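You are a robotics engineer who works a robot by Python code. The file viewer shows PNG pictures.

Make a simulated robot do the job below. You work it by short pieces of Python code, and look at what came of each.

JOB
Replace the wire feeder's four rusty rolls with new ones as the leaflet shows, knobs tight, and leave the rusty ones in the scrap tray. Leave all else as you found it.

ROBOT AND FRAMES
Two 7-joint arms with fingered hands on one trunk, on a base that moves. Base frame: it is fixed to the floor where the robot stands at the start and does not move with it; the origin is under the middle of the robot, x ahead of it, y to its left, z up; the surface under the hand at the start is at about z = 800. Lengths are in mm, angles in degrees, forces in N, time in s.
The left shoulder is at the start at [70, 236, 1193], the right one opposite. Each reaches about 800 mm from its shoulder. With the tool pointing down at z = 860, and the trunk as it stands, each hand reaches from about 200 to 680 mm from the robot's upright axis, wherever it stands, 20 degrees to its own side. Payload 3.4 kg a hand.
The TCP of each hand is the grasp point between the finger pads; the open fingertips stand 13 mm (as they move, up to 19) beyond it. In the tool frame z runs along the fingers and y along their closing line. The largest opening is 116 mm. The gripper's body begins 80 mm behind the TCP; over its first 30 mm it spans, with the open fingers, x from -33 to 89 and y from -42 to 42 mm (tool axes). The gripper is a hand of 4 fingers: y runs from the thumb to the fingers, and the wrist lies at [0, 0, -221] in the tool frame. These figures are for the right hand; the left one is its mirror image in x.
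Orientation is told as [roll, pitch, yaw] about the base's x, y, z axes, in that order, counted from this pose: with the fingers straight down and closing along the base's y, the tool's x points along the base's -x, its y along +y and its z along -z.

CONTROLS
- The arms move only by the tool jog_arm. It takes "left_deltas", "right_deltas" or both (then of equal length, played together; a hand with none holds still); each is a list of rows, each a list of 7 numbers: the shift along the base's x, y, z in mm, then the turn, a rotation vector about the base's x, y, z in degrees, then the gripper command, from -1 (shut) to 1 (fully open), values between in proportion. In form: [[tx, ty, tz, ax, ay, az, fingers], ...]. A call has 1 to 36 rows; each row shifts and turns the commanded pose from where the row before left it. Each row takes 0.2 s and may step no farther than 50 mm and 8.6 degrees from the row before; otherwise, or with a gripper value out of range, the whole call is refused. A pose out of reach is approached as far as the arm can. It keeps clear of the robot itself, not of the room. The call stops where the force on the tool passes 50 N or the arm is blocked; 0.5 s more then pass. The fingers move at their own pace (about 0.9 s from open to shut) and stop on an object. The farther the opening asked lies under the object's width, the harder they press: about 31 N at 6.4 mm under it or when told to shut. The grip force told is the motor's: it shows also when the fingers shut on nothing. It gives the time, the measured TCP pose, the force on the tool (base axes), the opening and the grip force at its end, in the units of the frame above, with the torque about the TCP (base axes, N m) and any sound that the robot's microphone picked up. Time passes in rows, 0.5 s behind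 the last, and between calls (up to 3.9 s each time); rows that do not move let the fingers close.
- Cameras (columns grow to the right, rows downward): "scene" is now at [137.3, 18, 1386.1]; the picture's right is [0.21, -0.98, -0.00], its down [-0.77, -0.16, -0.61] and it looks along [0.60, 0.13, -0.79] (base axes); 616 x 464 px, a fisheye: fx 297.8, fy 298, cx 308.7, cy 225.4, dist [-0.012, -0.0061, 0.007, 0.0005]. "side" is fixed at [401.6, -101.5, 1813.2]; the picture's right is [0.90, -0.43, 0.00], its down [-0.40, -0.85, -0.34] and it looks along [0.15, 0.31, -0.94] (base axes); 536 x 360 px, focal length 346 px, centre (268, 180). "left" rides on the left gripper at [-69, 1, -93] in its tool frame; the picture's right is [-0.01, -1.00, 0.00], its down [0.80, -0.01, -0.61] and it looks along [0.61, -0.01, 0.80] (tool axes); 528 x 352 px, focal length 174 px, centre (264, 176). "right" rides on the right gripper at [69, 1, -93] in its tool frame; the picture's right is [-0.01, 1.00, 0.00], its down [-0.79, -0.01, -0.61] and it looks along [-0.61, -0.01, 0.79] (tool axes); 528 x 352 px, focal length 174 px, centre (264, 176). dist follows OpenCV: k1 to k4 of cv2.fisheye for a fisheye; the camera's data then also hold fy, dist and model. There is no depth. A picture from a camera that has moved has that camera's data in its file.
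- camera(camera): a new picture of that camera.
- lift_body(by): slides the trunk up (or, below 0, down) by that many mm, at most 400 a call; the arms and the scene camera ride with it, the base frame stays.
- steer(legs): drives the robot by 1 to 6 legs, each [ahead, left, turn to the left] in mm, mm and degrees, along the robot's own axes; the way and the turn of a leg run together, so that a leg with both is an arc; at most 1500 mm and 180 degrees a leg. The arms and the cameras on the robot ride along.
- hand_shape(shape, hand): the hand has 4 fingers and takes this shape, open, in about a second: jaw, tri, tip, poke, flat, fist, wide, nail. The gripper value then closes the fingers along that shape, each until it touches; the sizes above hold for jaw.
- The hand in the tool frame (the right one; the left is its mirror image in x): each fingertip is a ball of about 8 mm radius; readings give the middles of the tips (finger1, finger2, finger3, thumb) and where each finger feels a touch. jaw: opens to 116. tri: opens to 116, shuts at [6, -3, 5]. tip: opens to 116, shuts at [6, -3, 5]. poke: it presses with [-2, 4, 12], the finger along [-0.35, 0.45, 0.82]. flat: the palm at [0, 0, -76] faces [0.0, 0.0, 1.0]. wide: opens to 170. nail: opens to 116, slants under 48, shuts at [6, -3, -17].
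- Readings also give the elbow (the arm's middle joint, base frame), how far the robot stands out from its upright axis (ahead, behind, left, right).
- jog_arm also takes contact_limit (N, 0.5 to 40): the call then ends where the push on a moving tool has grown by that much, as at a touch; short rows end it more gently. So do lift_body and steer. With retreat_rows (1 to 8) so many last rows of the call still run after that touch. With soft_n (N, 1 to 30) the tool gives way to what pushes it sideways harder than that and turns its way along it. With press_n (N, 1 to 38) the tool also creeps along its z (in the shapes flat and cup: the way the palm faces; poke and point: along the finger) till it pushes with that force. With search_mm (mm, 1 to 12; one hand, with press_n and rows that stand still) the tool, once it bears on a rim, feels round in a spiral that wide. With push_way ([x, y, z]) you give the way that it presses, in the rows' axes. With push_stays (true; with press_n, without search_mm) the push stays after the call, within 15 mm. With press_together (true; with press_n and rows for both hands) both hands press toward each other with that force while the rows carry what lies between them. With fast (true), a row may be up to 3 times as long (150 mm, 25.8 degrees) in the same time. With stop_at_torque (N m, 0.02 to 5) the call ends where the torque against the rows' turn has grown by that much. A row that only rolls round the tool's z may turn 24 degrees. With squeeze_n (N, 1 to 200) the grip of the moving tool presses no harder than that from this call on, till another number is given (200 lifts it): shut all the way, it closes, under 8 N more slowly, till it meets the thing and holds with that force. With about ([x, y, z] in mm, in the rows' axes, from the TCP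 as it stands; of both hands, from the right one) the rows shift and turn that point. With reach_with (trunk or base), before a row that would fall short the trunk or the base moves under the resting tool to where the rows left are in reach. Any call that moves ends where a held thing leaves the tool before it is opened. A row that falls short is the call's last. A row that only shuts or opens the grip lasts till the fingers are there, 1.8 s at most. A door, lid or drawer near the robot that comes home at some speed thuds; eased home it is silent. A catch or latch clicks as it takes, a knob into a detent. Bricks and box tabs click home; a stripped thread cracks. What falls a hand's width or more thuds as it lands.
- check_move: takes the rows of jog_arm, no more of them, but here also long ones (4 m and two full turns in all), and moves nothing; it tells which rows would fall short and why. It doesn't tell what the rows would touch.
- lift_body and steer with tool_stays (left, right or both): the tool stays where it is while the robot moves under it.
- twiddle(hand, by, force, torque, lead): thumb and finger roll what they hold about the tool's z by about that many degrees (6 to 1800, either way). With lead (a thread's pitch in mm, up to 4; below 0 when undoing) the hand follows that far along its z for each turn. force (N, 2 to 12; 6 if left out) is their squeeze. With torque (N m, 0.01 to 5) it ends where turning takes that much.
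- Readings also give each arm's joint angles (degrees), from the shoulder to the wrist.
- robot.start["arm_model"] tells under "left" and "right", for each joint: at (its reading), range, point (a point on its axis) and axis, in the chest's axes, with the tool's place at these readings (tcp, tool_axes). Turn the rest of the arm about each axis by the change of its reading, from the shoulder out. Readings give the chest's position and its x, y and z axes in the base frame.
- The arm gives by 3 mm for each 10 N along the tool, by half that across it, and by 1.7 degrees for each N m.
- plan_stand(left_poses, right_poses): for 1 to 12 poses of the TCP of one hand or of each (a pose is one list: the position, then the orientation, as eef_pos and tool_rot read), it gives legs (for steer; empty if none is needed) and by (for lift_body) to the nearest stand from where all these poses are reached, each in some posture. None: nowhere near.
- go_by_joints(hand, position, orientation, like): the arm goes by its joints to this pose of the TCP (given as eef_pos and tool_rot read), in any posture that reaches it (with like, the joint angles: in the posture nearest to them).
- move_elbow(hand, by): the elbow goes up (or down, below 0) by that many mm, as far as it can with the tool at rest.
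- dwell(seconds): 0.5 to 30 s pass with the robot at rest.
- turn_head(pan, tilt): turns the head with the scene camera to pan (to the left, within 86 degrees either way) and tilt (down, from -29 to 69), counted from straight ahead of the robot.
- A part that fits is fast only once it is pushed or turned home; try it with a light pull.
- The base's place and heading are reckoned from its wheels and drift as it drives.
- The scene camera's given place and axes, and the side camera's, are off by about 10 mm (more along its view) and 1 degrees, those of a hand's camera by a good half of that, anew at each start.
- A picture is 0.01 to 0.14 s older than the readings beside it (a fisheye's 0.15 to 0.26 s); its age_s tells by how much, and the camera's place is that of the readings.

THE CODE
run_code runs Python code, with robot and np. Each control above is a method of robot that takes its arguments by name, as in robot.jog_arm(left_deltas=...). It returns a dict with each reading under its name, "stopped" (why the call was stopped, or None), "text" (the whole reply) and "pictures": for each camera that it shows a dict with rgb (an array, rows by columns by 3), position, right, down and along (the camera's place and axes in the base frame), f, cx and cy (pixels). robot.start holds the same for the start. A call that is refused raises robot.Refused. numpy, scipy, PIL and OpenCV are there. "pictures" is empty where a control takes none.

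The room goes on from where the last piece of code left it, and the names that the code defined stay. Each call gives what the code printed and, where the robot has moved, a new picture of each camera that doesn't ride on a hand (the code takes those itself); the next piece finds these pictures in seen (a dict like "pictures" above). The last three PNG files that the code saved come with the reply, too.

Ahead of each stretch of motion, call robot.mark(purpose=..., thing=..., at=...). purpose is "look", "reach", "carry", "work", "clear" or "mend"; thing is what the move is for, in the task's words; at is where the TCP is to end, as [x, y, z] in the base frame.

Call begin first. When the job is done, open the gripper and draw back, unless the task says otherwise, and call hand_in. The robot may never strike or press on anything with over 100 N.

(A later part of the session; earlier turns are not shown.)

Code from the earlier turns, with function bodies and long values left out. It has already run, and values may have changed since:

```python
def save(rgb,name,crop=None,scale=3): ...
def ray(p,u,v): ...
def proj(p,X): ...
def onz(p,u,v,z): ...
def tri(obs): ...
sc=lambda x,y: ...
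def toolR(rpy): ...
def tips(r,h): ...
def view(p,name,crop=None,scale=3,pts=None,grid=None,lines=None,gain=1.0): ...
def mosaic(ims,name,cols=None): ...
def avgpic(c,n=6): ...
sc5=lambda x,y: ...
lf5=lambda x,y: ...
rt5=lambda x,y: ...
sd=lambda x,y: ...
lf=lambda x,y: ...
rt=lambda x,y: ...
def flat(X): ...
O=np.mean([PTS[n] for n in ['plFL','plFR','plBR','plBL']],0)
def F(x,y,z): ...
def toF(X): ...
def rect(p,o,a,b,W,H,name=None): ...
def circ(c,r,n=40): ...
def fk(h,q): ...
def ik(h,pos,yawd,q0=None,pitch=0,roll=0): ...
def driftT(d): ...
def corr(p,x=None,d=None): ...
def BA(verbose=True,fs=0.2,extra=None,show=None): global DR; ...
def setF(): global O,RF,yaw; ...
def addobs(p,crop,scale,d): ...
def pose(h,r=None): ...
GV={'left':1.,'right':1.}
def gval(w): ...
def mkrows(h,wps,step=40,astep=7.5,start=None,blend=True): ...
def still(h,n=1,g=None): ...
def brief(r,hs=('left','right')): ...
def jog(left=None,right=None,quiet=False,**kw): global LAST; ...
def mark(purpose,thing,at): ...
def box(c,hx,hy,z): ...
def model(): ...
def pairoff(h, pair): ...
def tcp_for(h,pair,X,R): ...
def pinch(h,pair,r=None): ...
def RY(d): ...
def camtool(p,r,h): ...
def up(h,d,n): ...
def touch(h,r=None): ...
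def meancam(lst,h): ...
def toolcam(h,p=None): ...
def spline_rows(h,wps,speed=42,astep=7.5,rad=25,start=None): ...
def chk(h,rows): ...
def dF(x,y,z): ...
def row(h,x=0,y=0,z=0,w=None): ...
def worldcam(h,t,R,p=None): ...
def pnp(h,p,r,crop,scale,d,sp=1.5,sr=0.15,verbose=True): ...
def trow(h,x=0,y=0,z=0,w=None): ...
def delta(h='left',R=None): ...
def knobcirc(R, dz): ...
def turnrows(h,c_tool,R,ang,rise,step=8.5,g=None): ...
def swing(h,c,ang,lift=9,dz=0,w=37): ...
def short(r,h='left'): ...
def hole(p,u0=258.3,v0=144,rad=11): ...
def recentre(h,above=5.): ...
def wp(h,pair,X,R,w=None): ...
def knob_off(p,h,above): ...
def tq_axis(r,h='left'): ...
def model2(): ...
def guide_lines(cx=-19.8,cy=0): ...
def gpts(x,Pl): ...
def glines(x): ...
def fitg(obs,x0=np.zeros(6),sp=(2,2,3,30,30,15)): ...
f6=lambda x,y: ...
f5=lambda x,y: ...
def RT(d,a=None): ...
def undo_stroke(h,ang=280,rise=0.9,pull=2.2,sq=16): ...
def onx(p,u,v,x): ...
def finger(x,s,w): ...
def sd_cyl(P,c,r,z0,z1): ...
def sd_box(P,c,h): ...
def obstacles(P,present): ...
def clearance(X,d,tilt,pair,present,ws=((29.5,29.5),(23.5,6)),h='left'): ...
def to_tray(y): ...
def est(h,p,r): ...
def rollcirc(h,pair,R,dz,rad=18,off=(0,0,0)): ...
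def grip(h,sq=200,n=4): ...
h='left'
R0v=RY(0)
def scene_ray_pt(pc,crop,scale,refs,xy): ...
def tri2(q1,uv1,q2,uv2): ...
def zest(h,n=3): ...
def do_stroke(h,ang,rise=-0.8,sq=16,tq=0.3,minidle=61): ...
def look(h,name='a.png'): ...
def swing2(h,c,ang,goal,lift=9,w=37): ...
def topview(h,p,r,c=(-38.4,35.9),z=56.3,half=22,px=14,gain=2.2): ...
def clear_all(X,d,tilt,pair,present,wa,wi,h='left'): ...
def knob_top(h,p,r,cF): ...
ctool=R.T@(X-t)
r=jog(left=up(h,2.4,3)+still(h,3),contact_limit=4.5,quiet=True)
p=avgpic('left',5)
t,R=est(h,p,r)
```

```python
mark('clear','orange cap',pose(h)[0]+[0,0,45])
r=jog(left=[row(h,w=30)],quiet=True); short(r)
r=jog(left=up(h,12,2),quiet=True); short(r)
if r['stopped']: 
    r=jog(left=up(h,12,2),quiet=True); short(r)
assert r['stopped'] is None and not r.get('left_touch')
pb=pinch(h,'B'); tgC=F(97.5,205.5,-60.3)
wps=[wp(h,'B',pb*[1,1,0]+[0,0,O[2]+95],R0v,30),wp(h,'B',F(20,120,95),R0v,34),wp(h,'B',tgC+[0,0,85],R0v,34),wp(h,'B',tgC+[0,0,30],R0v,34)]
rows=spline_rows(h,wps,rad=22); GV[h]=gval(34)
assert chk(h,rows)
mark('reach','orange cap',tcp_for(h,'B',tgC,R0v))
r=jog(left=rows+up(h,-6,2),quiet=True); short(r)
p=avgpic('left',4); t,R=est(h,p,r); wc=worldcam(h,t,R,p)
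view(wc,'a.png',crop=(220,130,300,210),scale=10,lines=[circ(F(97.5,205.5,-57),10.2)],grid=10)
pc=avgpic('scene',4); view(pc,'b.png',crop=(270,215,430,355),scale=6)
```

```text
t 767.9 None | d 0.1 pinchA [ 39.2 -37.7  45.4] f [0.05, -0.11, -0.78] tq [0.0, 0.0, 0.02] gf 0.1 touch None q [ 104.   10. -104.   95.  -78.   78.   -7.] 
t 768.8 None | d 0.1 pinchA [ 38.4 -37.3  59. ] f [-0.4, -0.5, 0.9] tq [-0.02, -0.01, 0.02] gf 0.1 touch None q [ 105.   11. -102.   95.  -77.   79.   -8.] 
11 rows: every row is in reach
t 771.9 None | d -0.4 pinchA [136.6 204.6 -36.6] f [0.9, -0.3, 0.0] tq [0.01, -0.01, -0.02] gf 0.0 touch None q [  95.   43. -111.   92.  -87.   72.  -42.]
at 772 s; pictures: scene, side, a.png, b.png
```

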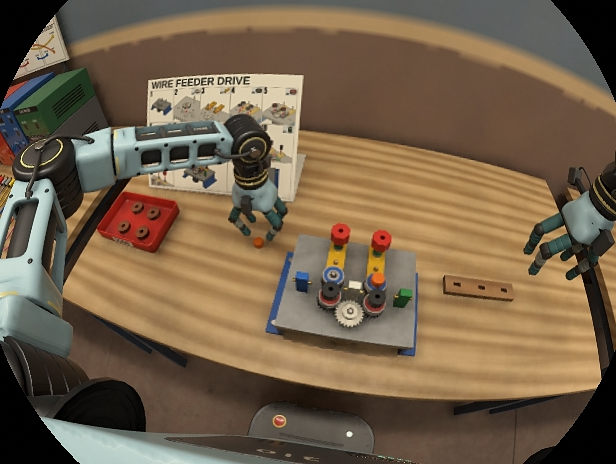

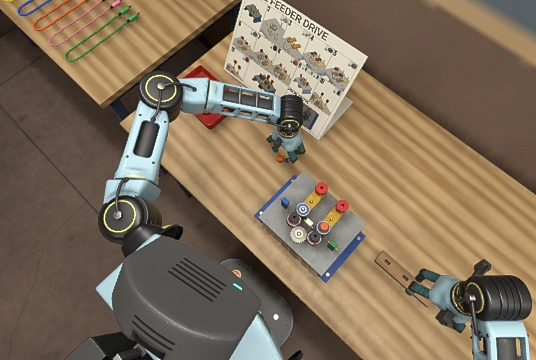

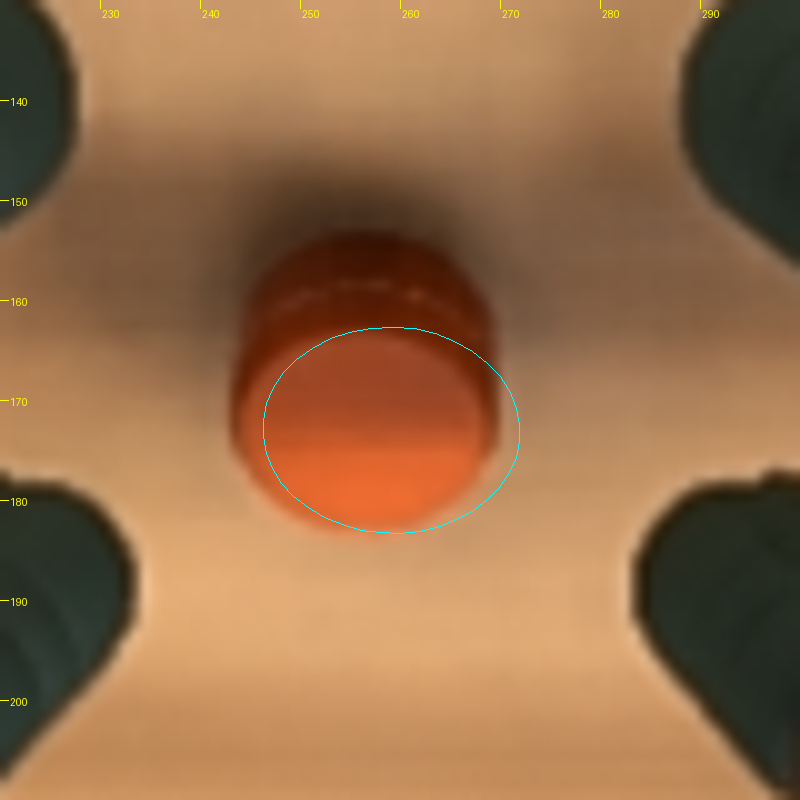

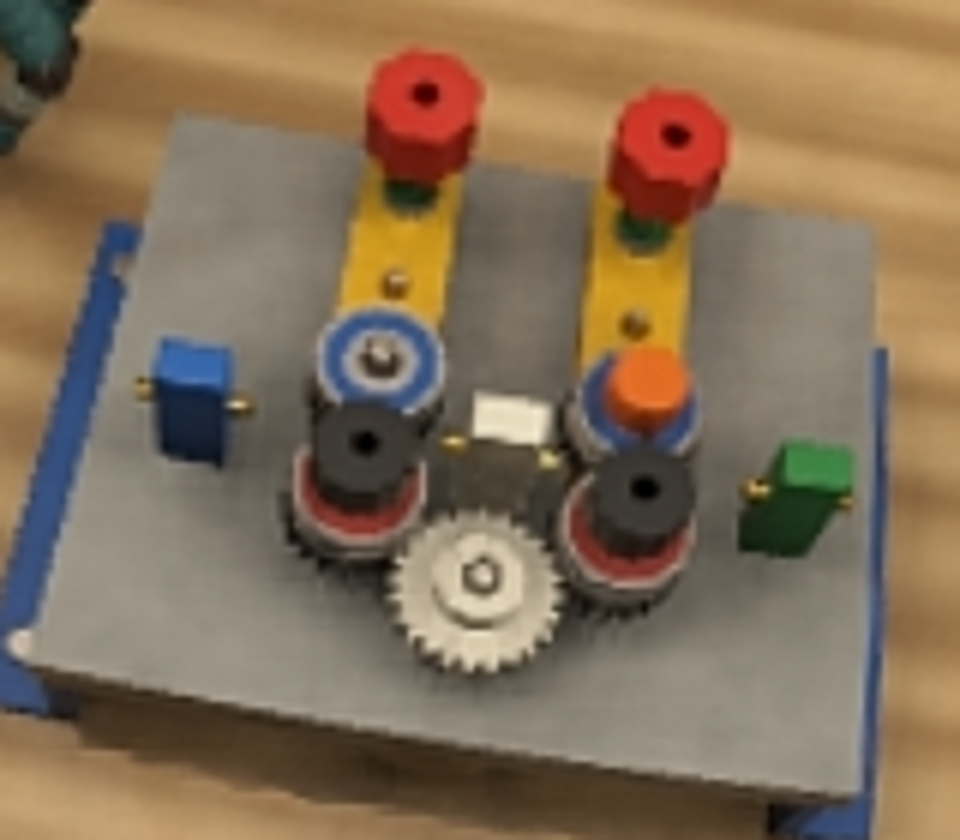

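```python
c=onz(wc,256.4,173.9,O[2]-56.8); pb=t+R@pairoff(h,'B'); print(toF(c),toF(pb))
cF=toF(c); d=F(cF[0],cF[1],-60.7)-pb; GV[h]=gval(30)
r=jog(left=[[float(d[0]),float(d[1]),-8.,0,0,0,GV[h]]]+up(h,d[2]+8,4),contact_limit=3,quiet=True); short(r)
r=grip(h,18); short(r); print(r['left_fingertips'])
p0=avgpic('left',4); t,R=est(h,p0,r); print(toF(t+R@pairoff(h,'B')))
im0=view(p0,None,crop=(225,155,295,225),scale=7,grid=10,gain=1.3); im0.save('a.png')
```

```text
[ 97.3 207.7 -56.8] [ 98.4 204.7 -36.1]
t 773.5 None | d -0.4 pinchA [135.9 208.2 -61.1] f [-0.4, 0.7, -1.1] tq [-0.04, -0.02, -0.01] gf 0.1 touch None q [  92.   43. -112.   92.  -89.   70.  -42.] 
t 775.6 stopped in row 3 (left hand): the held thing left the tool; the commanded pose is now the measured one | d -0.4 pinchA [134.3 209.9 -59. ] f [0.1, -0.14, 1.22] tq [-0.02, 0.03, 0.01] gf 17.9 touch [None, [18.9, 11.1, 3.3], [17.8, -10.8, 4.6], None] q [  92.   43. -112.   92.  -89.   70.  -42.] 
[[-19.1, 4.5, 2.5], [18.3, 15.6, 4.0], [19.1, -15.0, 4.0], [-18.2, -4.2, 2.6]]
[ 96.4 210.2 -61.5]
at 776 s; pictures: scene, side, a.png
```

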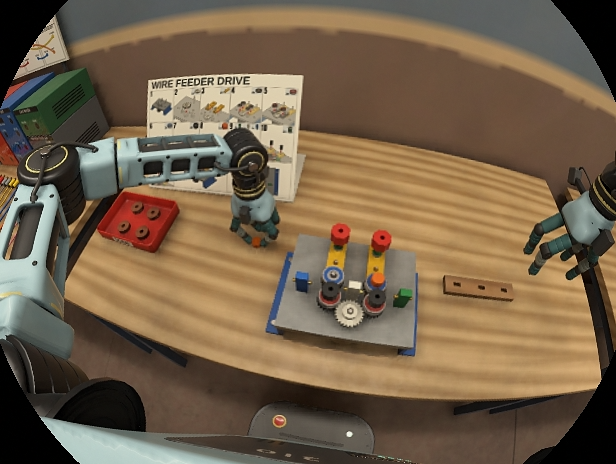

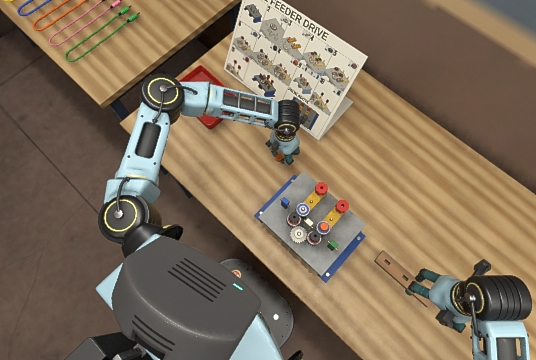

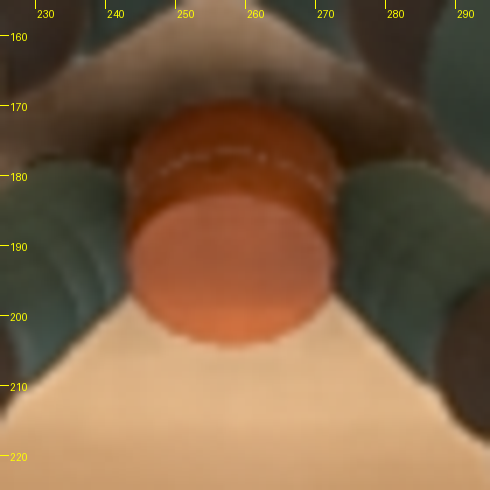

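```python
mark('carry','orange cap',tcp_for(h,'B',F(-1.5,35.8,45),R0v))
r=jog(left=up(h,14,2),quiet=True); short(r)
p1=avgpic('left',3); im1=view(p1,None,crop=(225,155,295,225),scale=7,grid=10,gain=1.3)
ok=r['stopped'] is None and r.get('left_touch') and r['left_touch'][1] and r['left_touch'][2]
if ok:
    wps=[wp(h,'B',F(80,200,60),R0v),wp(h,'B',F(10,130,92),R0v),wp(h,'B',F(-1.5,35.8,92),R0v),wp(h,'B',F(-1.5,35.8,64),R0v)]
    rows=spline_rows(h,wps,rad=20,speed=36)
    assert chk(h,rows)
    r=jog(left=rows+up(h,-6,3),quiet=True); short(r)
p=avgpic('left',5); t,R=est(h,p,r); wc=worldcam(h,t,R,p)
view(wc,'a.png',crop=(120,0,520,240),scale=3,lines=model2(),grid=20,gain=1.2)
pc=avgpic('scene',5); view(corr(pc),'b.png',crop=(295,230,395,325),scale=10,gain=1.2)
mosaic([im1,view(p,None,crop=(225,155,295,225),scale=7,grid=10,gain=1.3)],'c.png',2)
```

```text
t 776.5 None | d -0.4 pinchA [134.2 209.1 -45.6] f [-0.7, -0.5, -0.2] tq [0.01, -0.02, 0.01] gf 18.0 touch [None, [19.1, 11.4, 4.1], [18.1, -11.1, 4.0], None] q [  94.   44. -111.   92.  -88.   71.  -42.] 
11 rows: every row is in reach
t 779.7 None | d 0.0 pinchA [36.6 35.3 62. ] f [0.2, -0.7, 0.2] tq [-0.04, 0.03, 0.01] gf 18.3 touch [None, [18.8, 10.4, 3.3], [18.0, -11.3, 4.4], None] q [ 104.   26. -103.  108.  -79.   80.  -10.]
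at 780 s; pictures: scene, side, a.png, b.png, c.png
```

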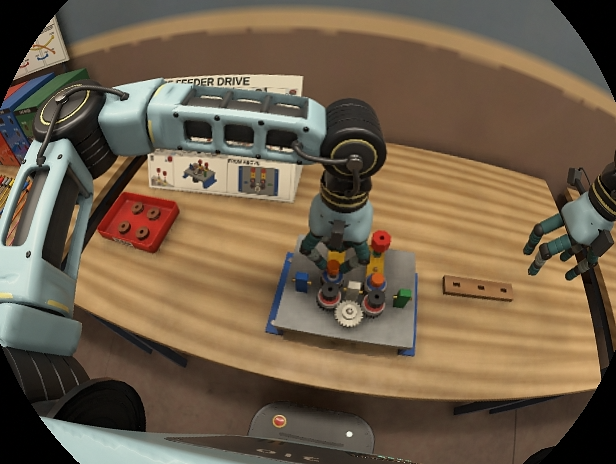

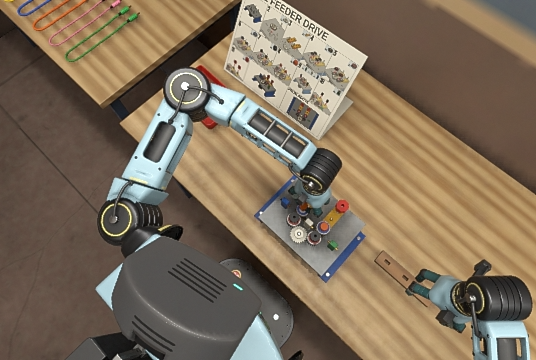

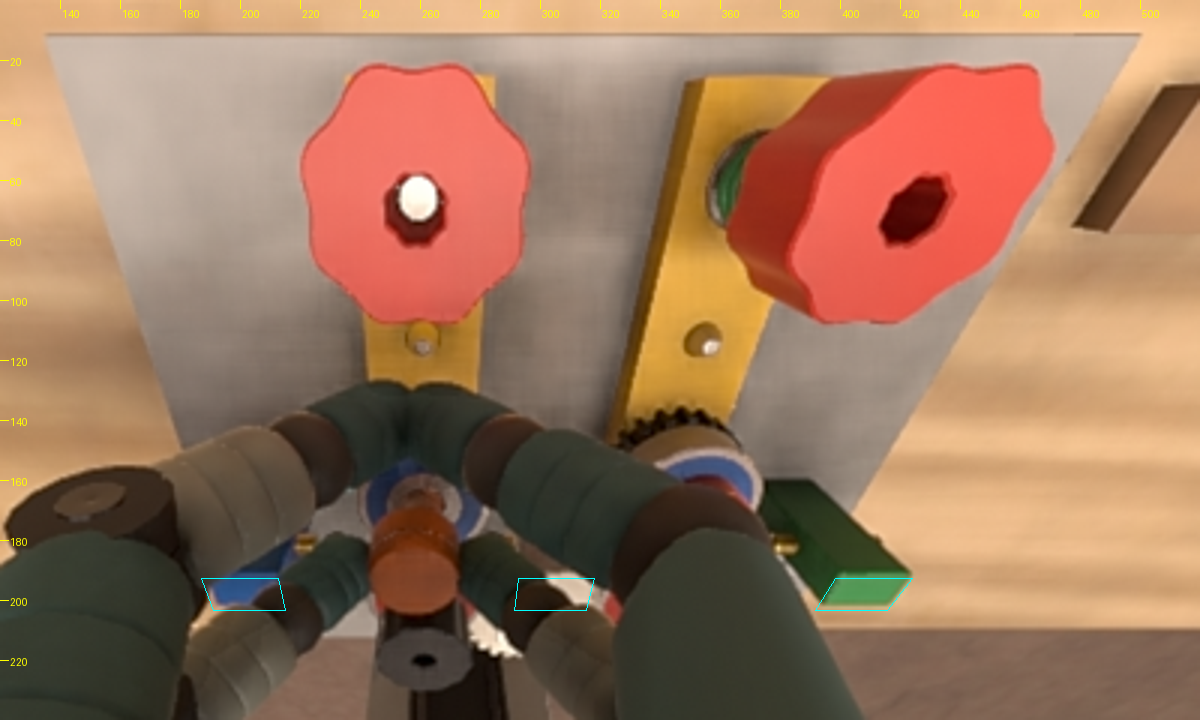

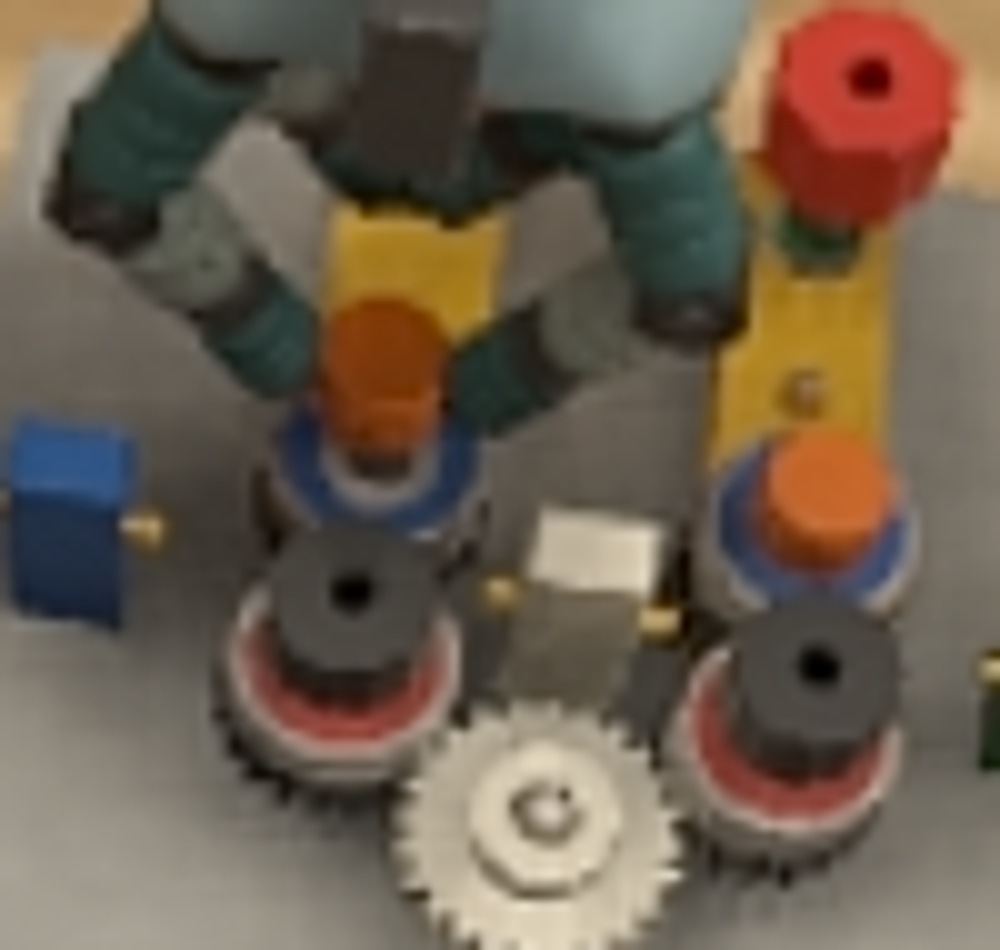

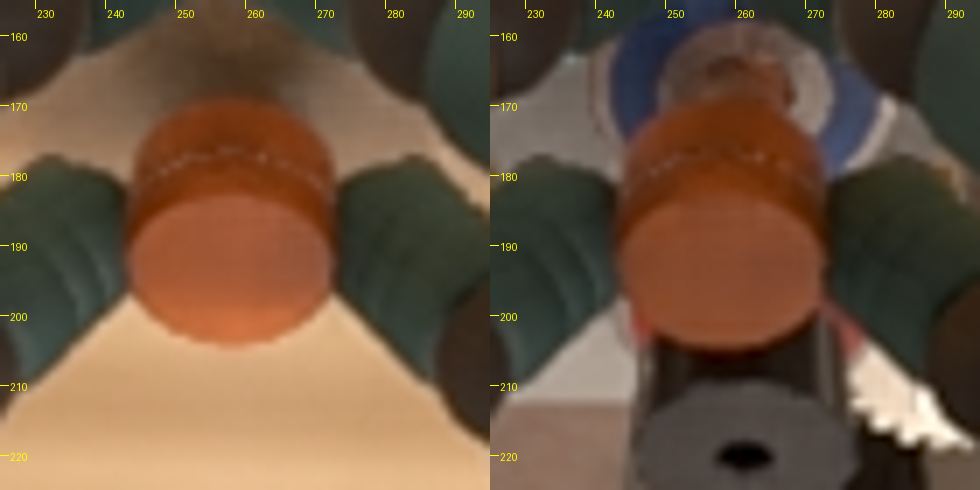

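```python
t,R=pnp(h,p,r,(120,0),3,{'pinL':(422,346),'pinR':(710,346),'rdL':(415,210),'rdR':(917,210),'plBL':(45,34),'plBR':(1142,34),(-38.4,35.9,56.3):(424,660),(-1.5,35.8,34.3):(424,505)})
wc=worldcam(h,t,R,p); pb=t+R@pairoff(h,'B'); print(toF(pb))
refsC={(-38.4,35.9,56.3):(351,592),(-38.5,-35.8,56.3):(818,667),'rdR':(870,76),'gear':(547,811)}
q,uv=scene_ray_pt(pc,(295,230),10,refsC,(386,355))
X=tri2(q,uv,wc,(258.0,194.2)); print(toF(X)); ctool=R.T@(X-t); print(ctool)
view(wc,'a.png',crop=(225,150,295,225),scale=11,lines=[circ(X,10.2),circ(X-[0,0,13],10.6),circ(F(-1.5,35.8,41.5),5),circ(F(-1.5,35.8,34.3),15.3)],gain=1.4)
```

```text
read [18.2 35.5 64.2] cam [17.  35.7 63.5] pnp [16.5 36.3 64. ] rot [0.02, 0.02, 20.56] res [0.0, -0.2, 0.2, -0.0, 0.6, -0.1, -0.2, 0.1, -0.1, 0.5, 0.1, -0.3, -0.5, -0.0, -0.4, 0.2]
[-2.7 36.3 59.1]
scene offsets [[0.06, -0.12], [-0.04, -0.06], [-0.02, 0.07], [-0.04, -0.31]]
tri res [-0.1 -0. ] [ 0.1 -0. ]
[-1.1 37.2 64.5]
[17.6  1.  -0.5]
at 780 s; pictures: a.png
```

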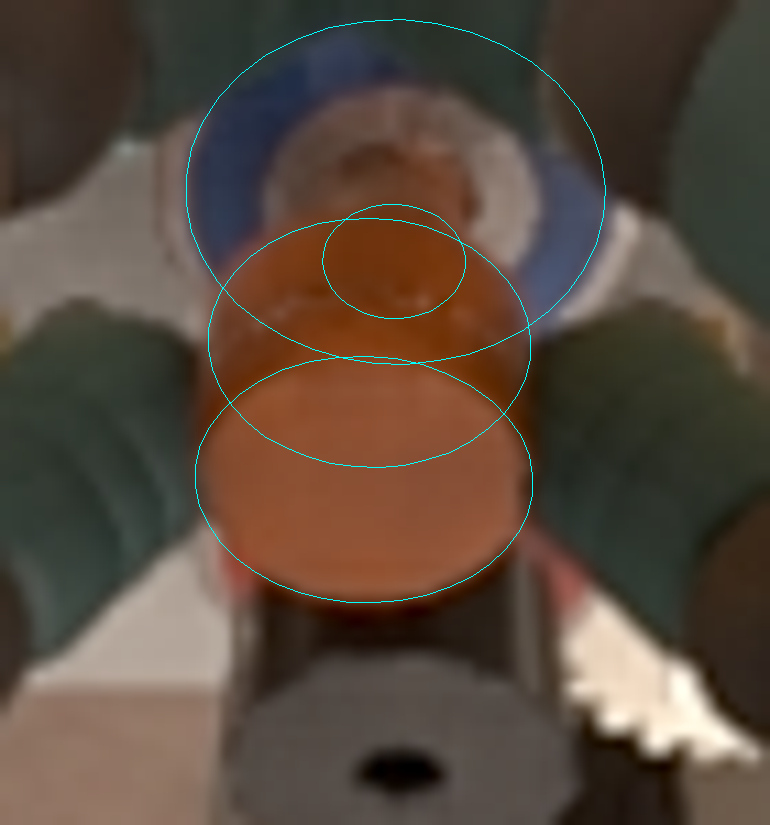

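```python
d=F(-1.5,35.8,57)-X
r=jog(left=[[float(d[0]),float(d[1]),float(d[2]/2),0,0,0,GV[h]],[0,0,float(d[2]/2),0,0,0,GV[h]]],contact_limit=3,quiet=True); short(r)
p=avgpic('left',5); t,R=est(h,p,r); wc=worldcam(h,t,R,p)
view(wc,'a.png',crop=(120,0,520,240),scale=3,grid=20,gain=1.2)
```

```text
t 780.6 None | d 0.0 pinchA [33.5 33.3 56.3] f [-0.5, -0.9, -0.8] tq [-0.03, -0.01, 0.03] gf 18.2 touch [None, [19.0, 11.2, 3.5], [18.1, -11.0, 4.2], None] q [ 104.   25. -103.  108.  -80.   80.   -9.]
at 781 s; pictures: scene, side, a.png
```

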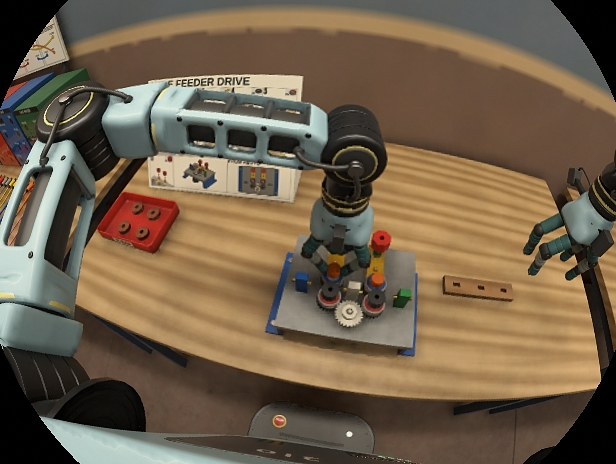

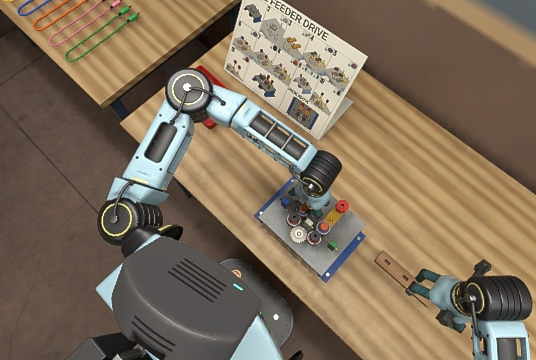

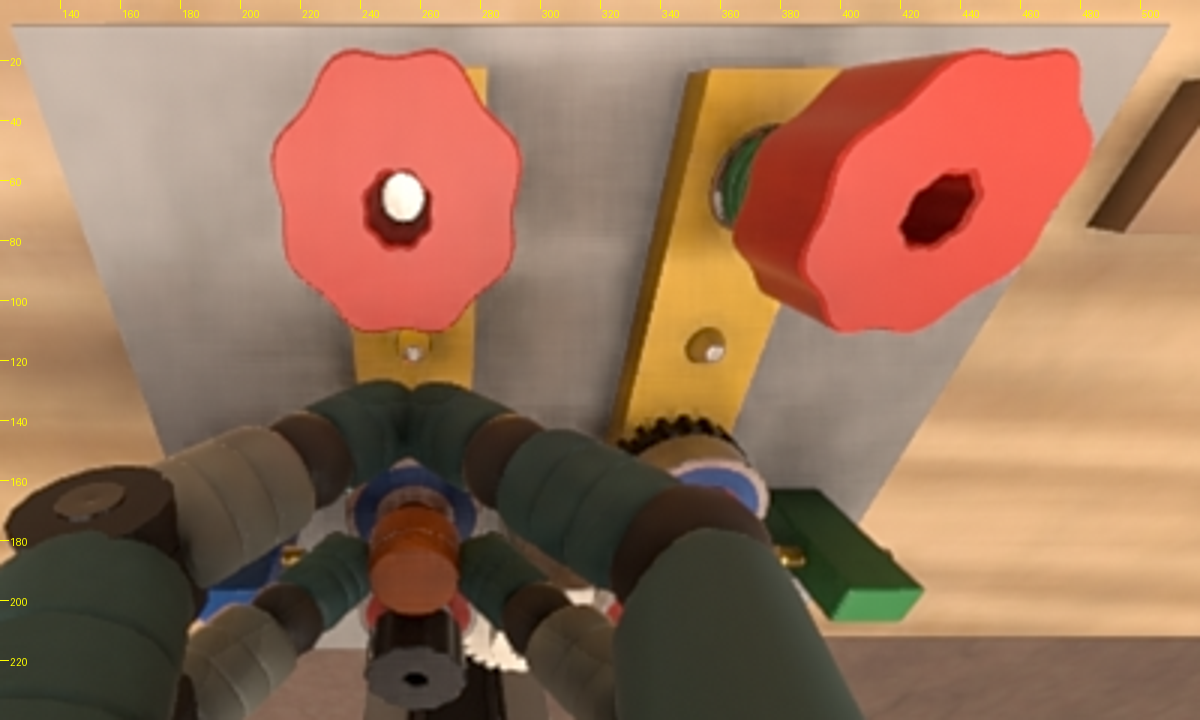

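```python
t,R=pnp(h,p,r,(120,0),3,{'pinL':(413,353),'pinR':(714,353),'rdL':(398,209),'rdR':(942,209),'plBL':(11,23),'plBR':(1171,23),(-38.4,35.9,56.3):(416,679)})
X=t+R@ctool; print(toF(X))
```

```text
read [15.1 33.6 58.5] cam [16.3 32.6 58. ] pnp [15.6 34.2 57.2] rot [-0.04, 0.02, 20.55] res [-0.2, -0.4, 0.2, -0.3, 0.4, 0.0, -0.1, 0.2, -0.2, 0.7, 0.1, -0.2, -0.6, -0.0]
[-1.9 35.1 57.6]
at 781 s; pictures: none, as the robot has not moved
```

```python
mark('work','orange cap',pose(h)[0]+[0,0,-10])
r=jog(left=[row(h,0.4,0.6,-0.8)]+up(h,-11.5,8),contact_limit=5,quiet=True); short(r)
p=avgpic('left',5); t,R=est(h,p,r); print(toF(t+R@ctool))
view(p,'b.png',crop=(225,150,295,235),scale=9,grid=10,gain=1.4)
```

```text
t 783.2 stopped in row 9 (left hand): the force on the tool changed by as much as was asked; the commanded pose now lies on the row's line, as far along as the tool got | d 0.1 pinchA [35.7 34.  45.4] f [-1.6, -1.2, 2.1] tq [-0.01, 0.03, 0.01] gf 18.0 touch [None, [19.7, 11.2, 4.3], [17.8, -10.6, 4.6], None] q [ 103.   25. -104.  107.  -81.   79.  -10.] snap
[-0.9 35.3 48.4]
at 783 s; pictures: scene, side, b.png
```

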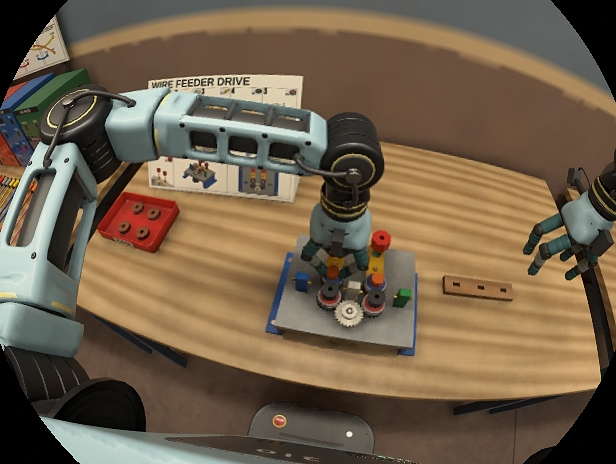

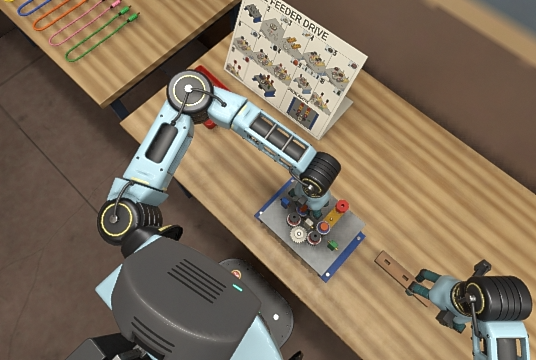

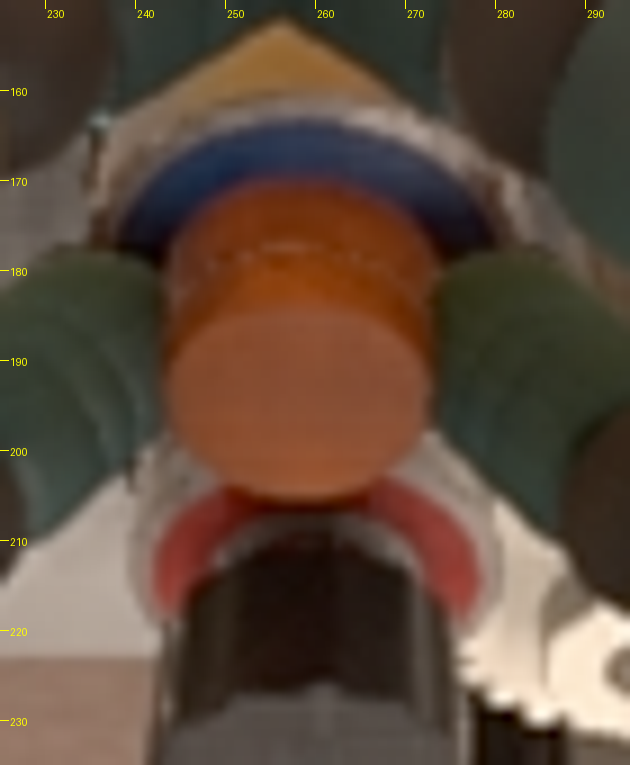

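```python
r=jog(left=up(h,3.0,3)+still(h,3),contact_limit=6,quiet=True); short(r)
assert r.get('left_mean force',r['left_force'])[2]<-2 and not r.get('heard')
mark('clear','orange cap',tcp_for(h,'B',F(-30,35.8,110),R0v))
r=jog(left=[row(h,w=27)],quiet=True); short(r)
r=jog(left=up(h,12,2),quiet=True); short(r)
if r['stopped']: 
    r=jog(left=up(h,12,2),quiet=True); short(r)
assert r['stopped'] is None and not r.get('left_touch')
pb=pinch(h,'B')
rows=spline_rows(h,[wp(h,'B',pb*[1,1,0]+[0,0,O[2]+85],R0v,40),wp(h,'B',F(-30,35.8,115),R0v,116)],rad=12,speed=25)
r=jog(left=rows,quiet=True); short(r)
p=avgpic('left',6); t,R=est(h,p,r); wc=worldcam(h,t,R,p)
view(wc,'a.png',crop=(140,10,440,210),scale=4,gain=1.2)
```

```text
t 784.7 None | d 0.0 pinchA [35.5 35.  46.3] f [-1.52, -1.38, -3.39] tq [0.0, -0.07, 0.01] gf 18.1 touch [None, [18.8, 10.8, 3.8], [18.2, -11.0, 3.9], None] q [ 103.   25. -104.  108.  -81.   79.   -9.] 
t 786.3 None | d 0.0 pinchA [35.4 34.4 43.6] f [-0.39, 0.08, -0.58] tq [-0.02, 0.01, -0.01] gf 0.0 touch None q [ 103.   25. -104.  108.  -81.   79.   -9.] 
t 787.2 None | d 0.0 pinchA [34.7 34.7 57.9] f [-0.5, 0.1, 0.3] tq [-0.01, 0.01, -0.02] gf 0.1 touch None q [ 104.   26. -102.  108.  -80.   80.  -10.] 
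t 788.6 None | d 0.0 pinchA [  9.4  36.5 113.2] f [-0.5, -0.3, 0.3] tq [-0.03, -0.01, 0.0] gf 0.1 touch None q [109.  28. -97. 112. -73.  86.  -6.]
at 789 s; pictures: scene, side, a.png
```

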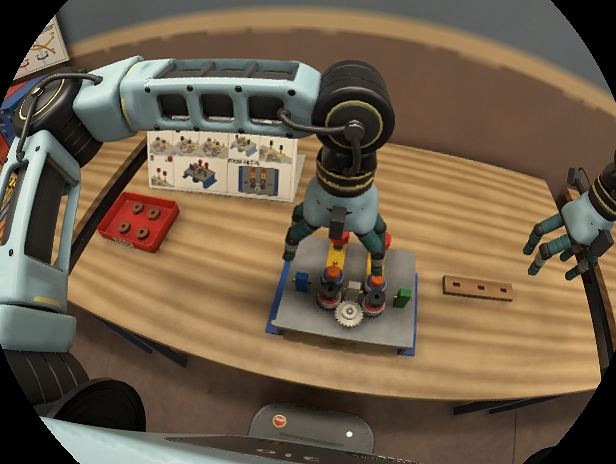

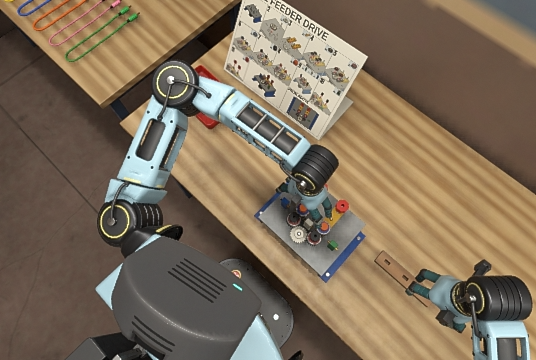

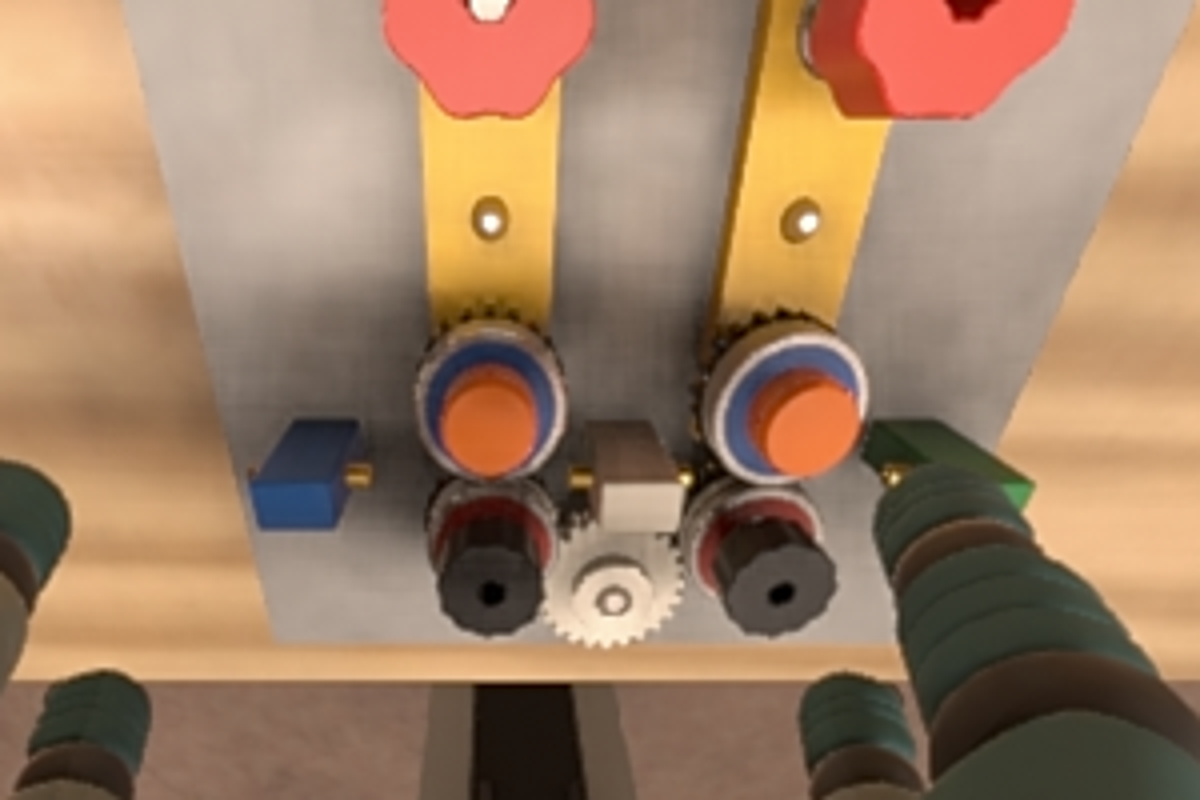

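```python
goal=F(-50,270,170)
mark('clear','wire feeder',tcp_for(h,'B',goal,R0v))
rows=spline_rows(h,[wp(h,'B',goal,R0v,116)],rad=10)
assert chk(h,rows)
r=jog(left=rows,right=still('right',len(rows),1.0),quiet=True); short(r); short(r,'right'); print(r['left_opening'],r['right_opening'])
pc=avgpic('scene',5); ps=avgpic('side',5)
view(pc,'a.png',crop=(255,210,435,365),scale=6); view(ps,'b.png',crop=(150,30,460,300),scale=4)
view(avgpic('left',4),'c.png',scale=2)
```

```text
7 rows: every row is in reach
t 790.5 None | d -0.1 pinchA [-12.4 268.4 172.7] f [0.8, -0.2, -1.2] tq [0.0, -0.01, 0.02] gf 0.0 touch None q [116.  75. -92. 127. -71. 104. -36.] 
t 790.5 None | d -179.9 pinchA [  26.9 -310.8  149.7] f [-0.7, 0.4, 0.1] tq [-0.03, 0.0, 0.02] gf 0.0 touch None q [100.  75. -82. 118. -79. 104. -46.] 
116.0 115.2
at 790 s; pictures: scene, side, a.png, b.png, c.png
```

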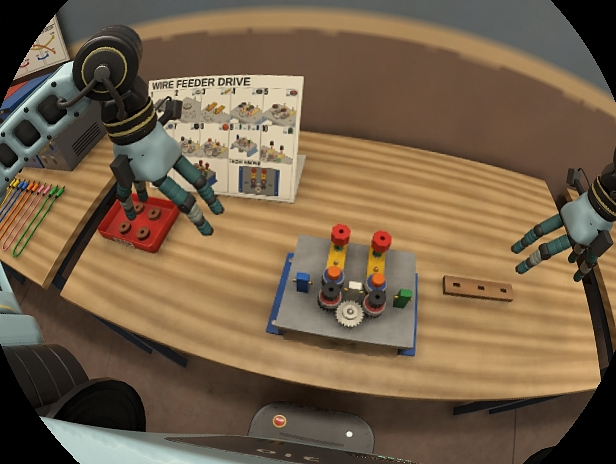

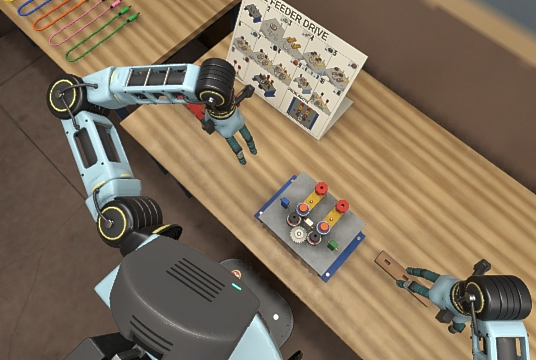

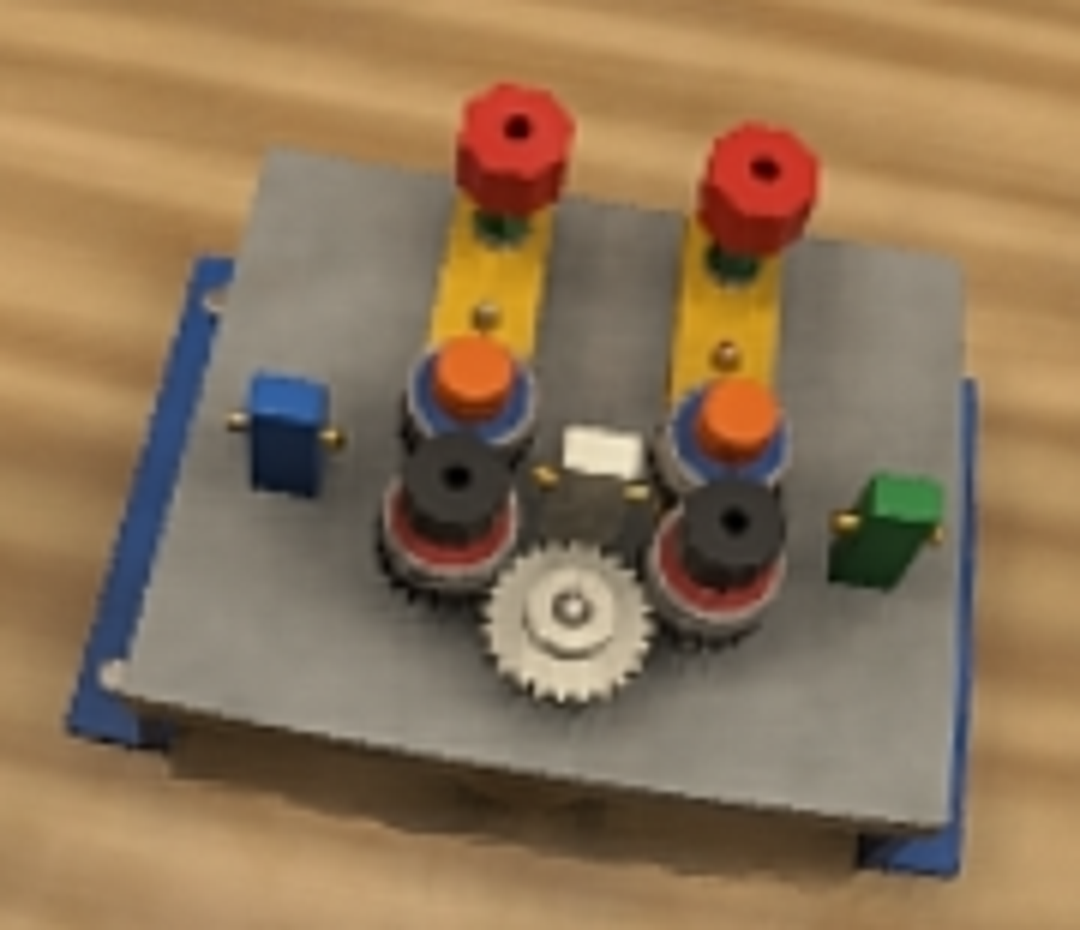

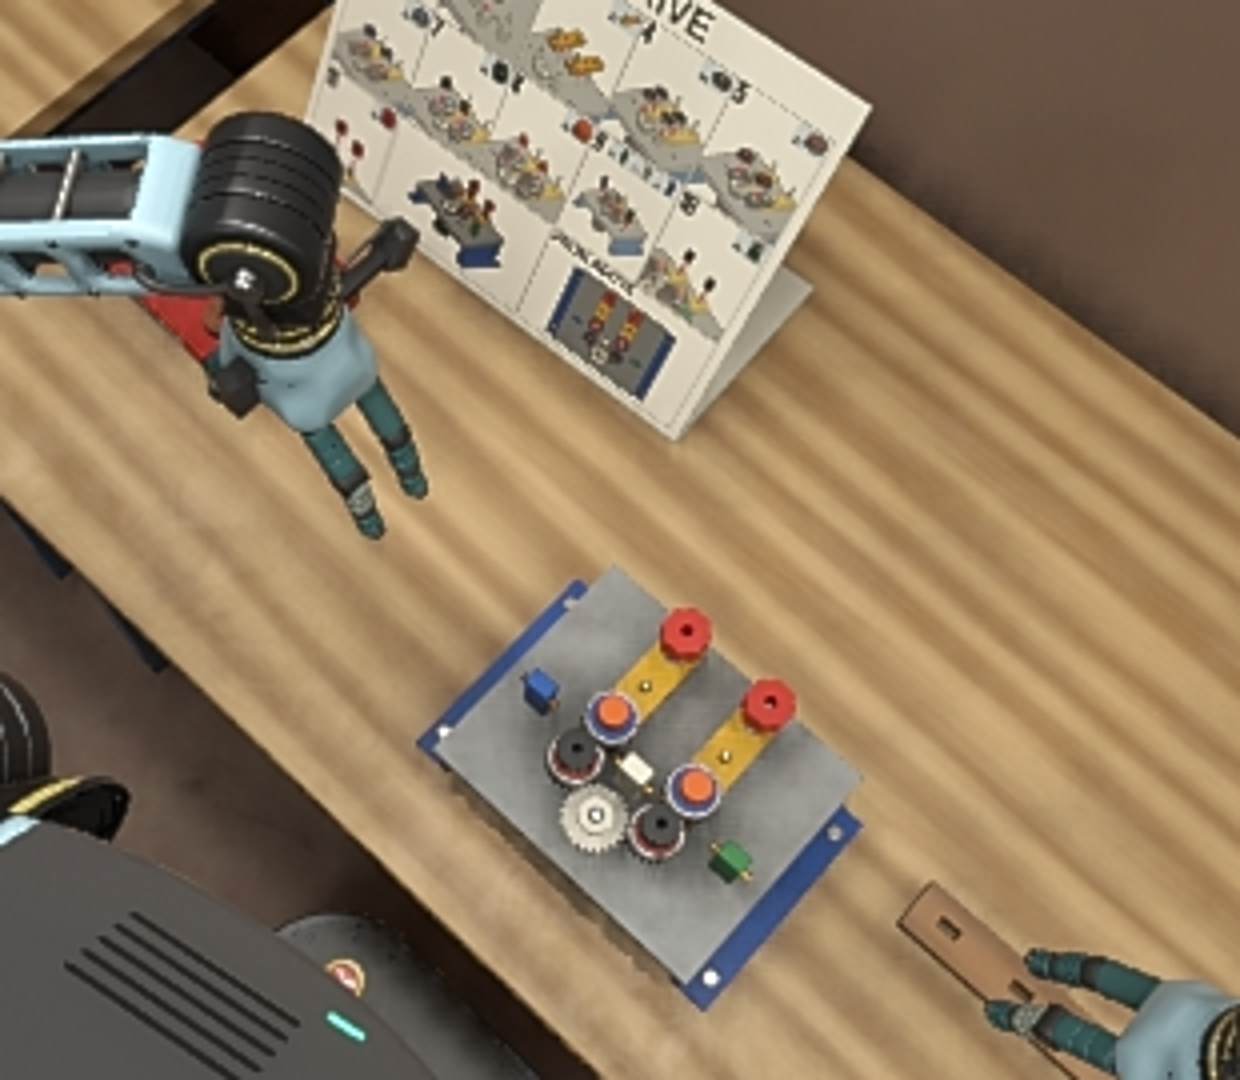

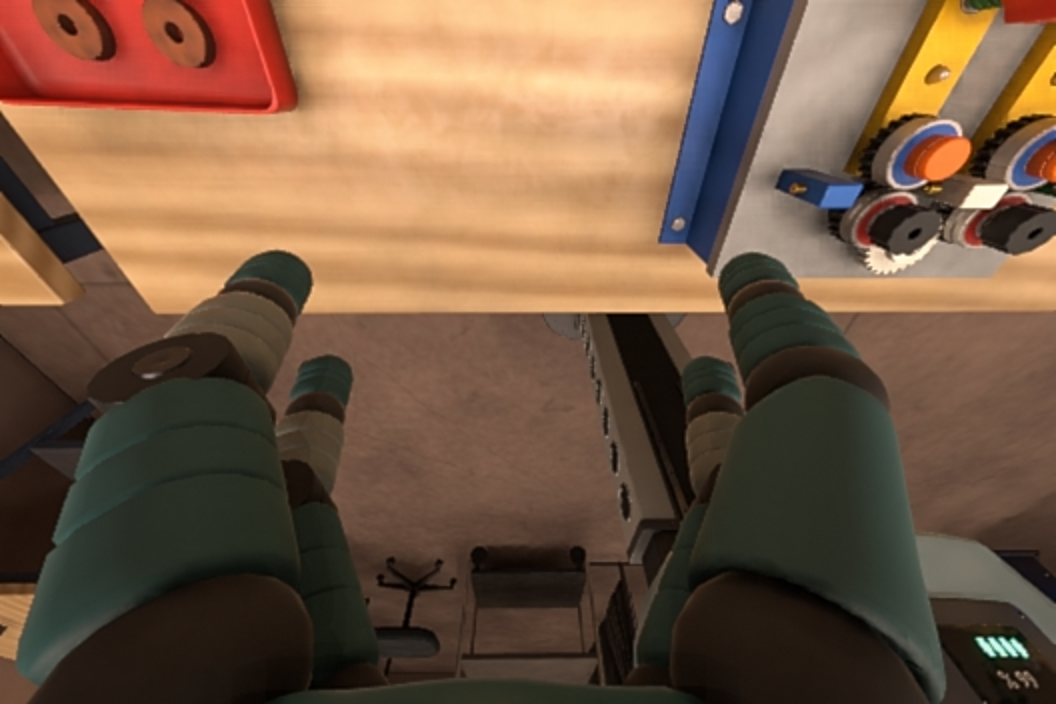

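Request:
hand_in()

```text
Handed in.
```

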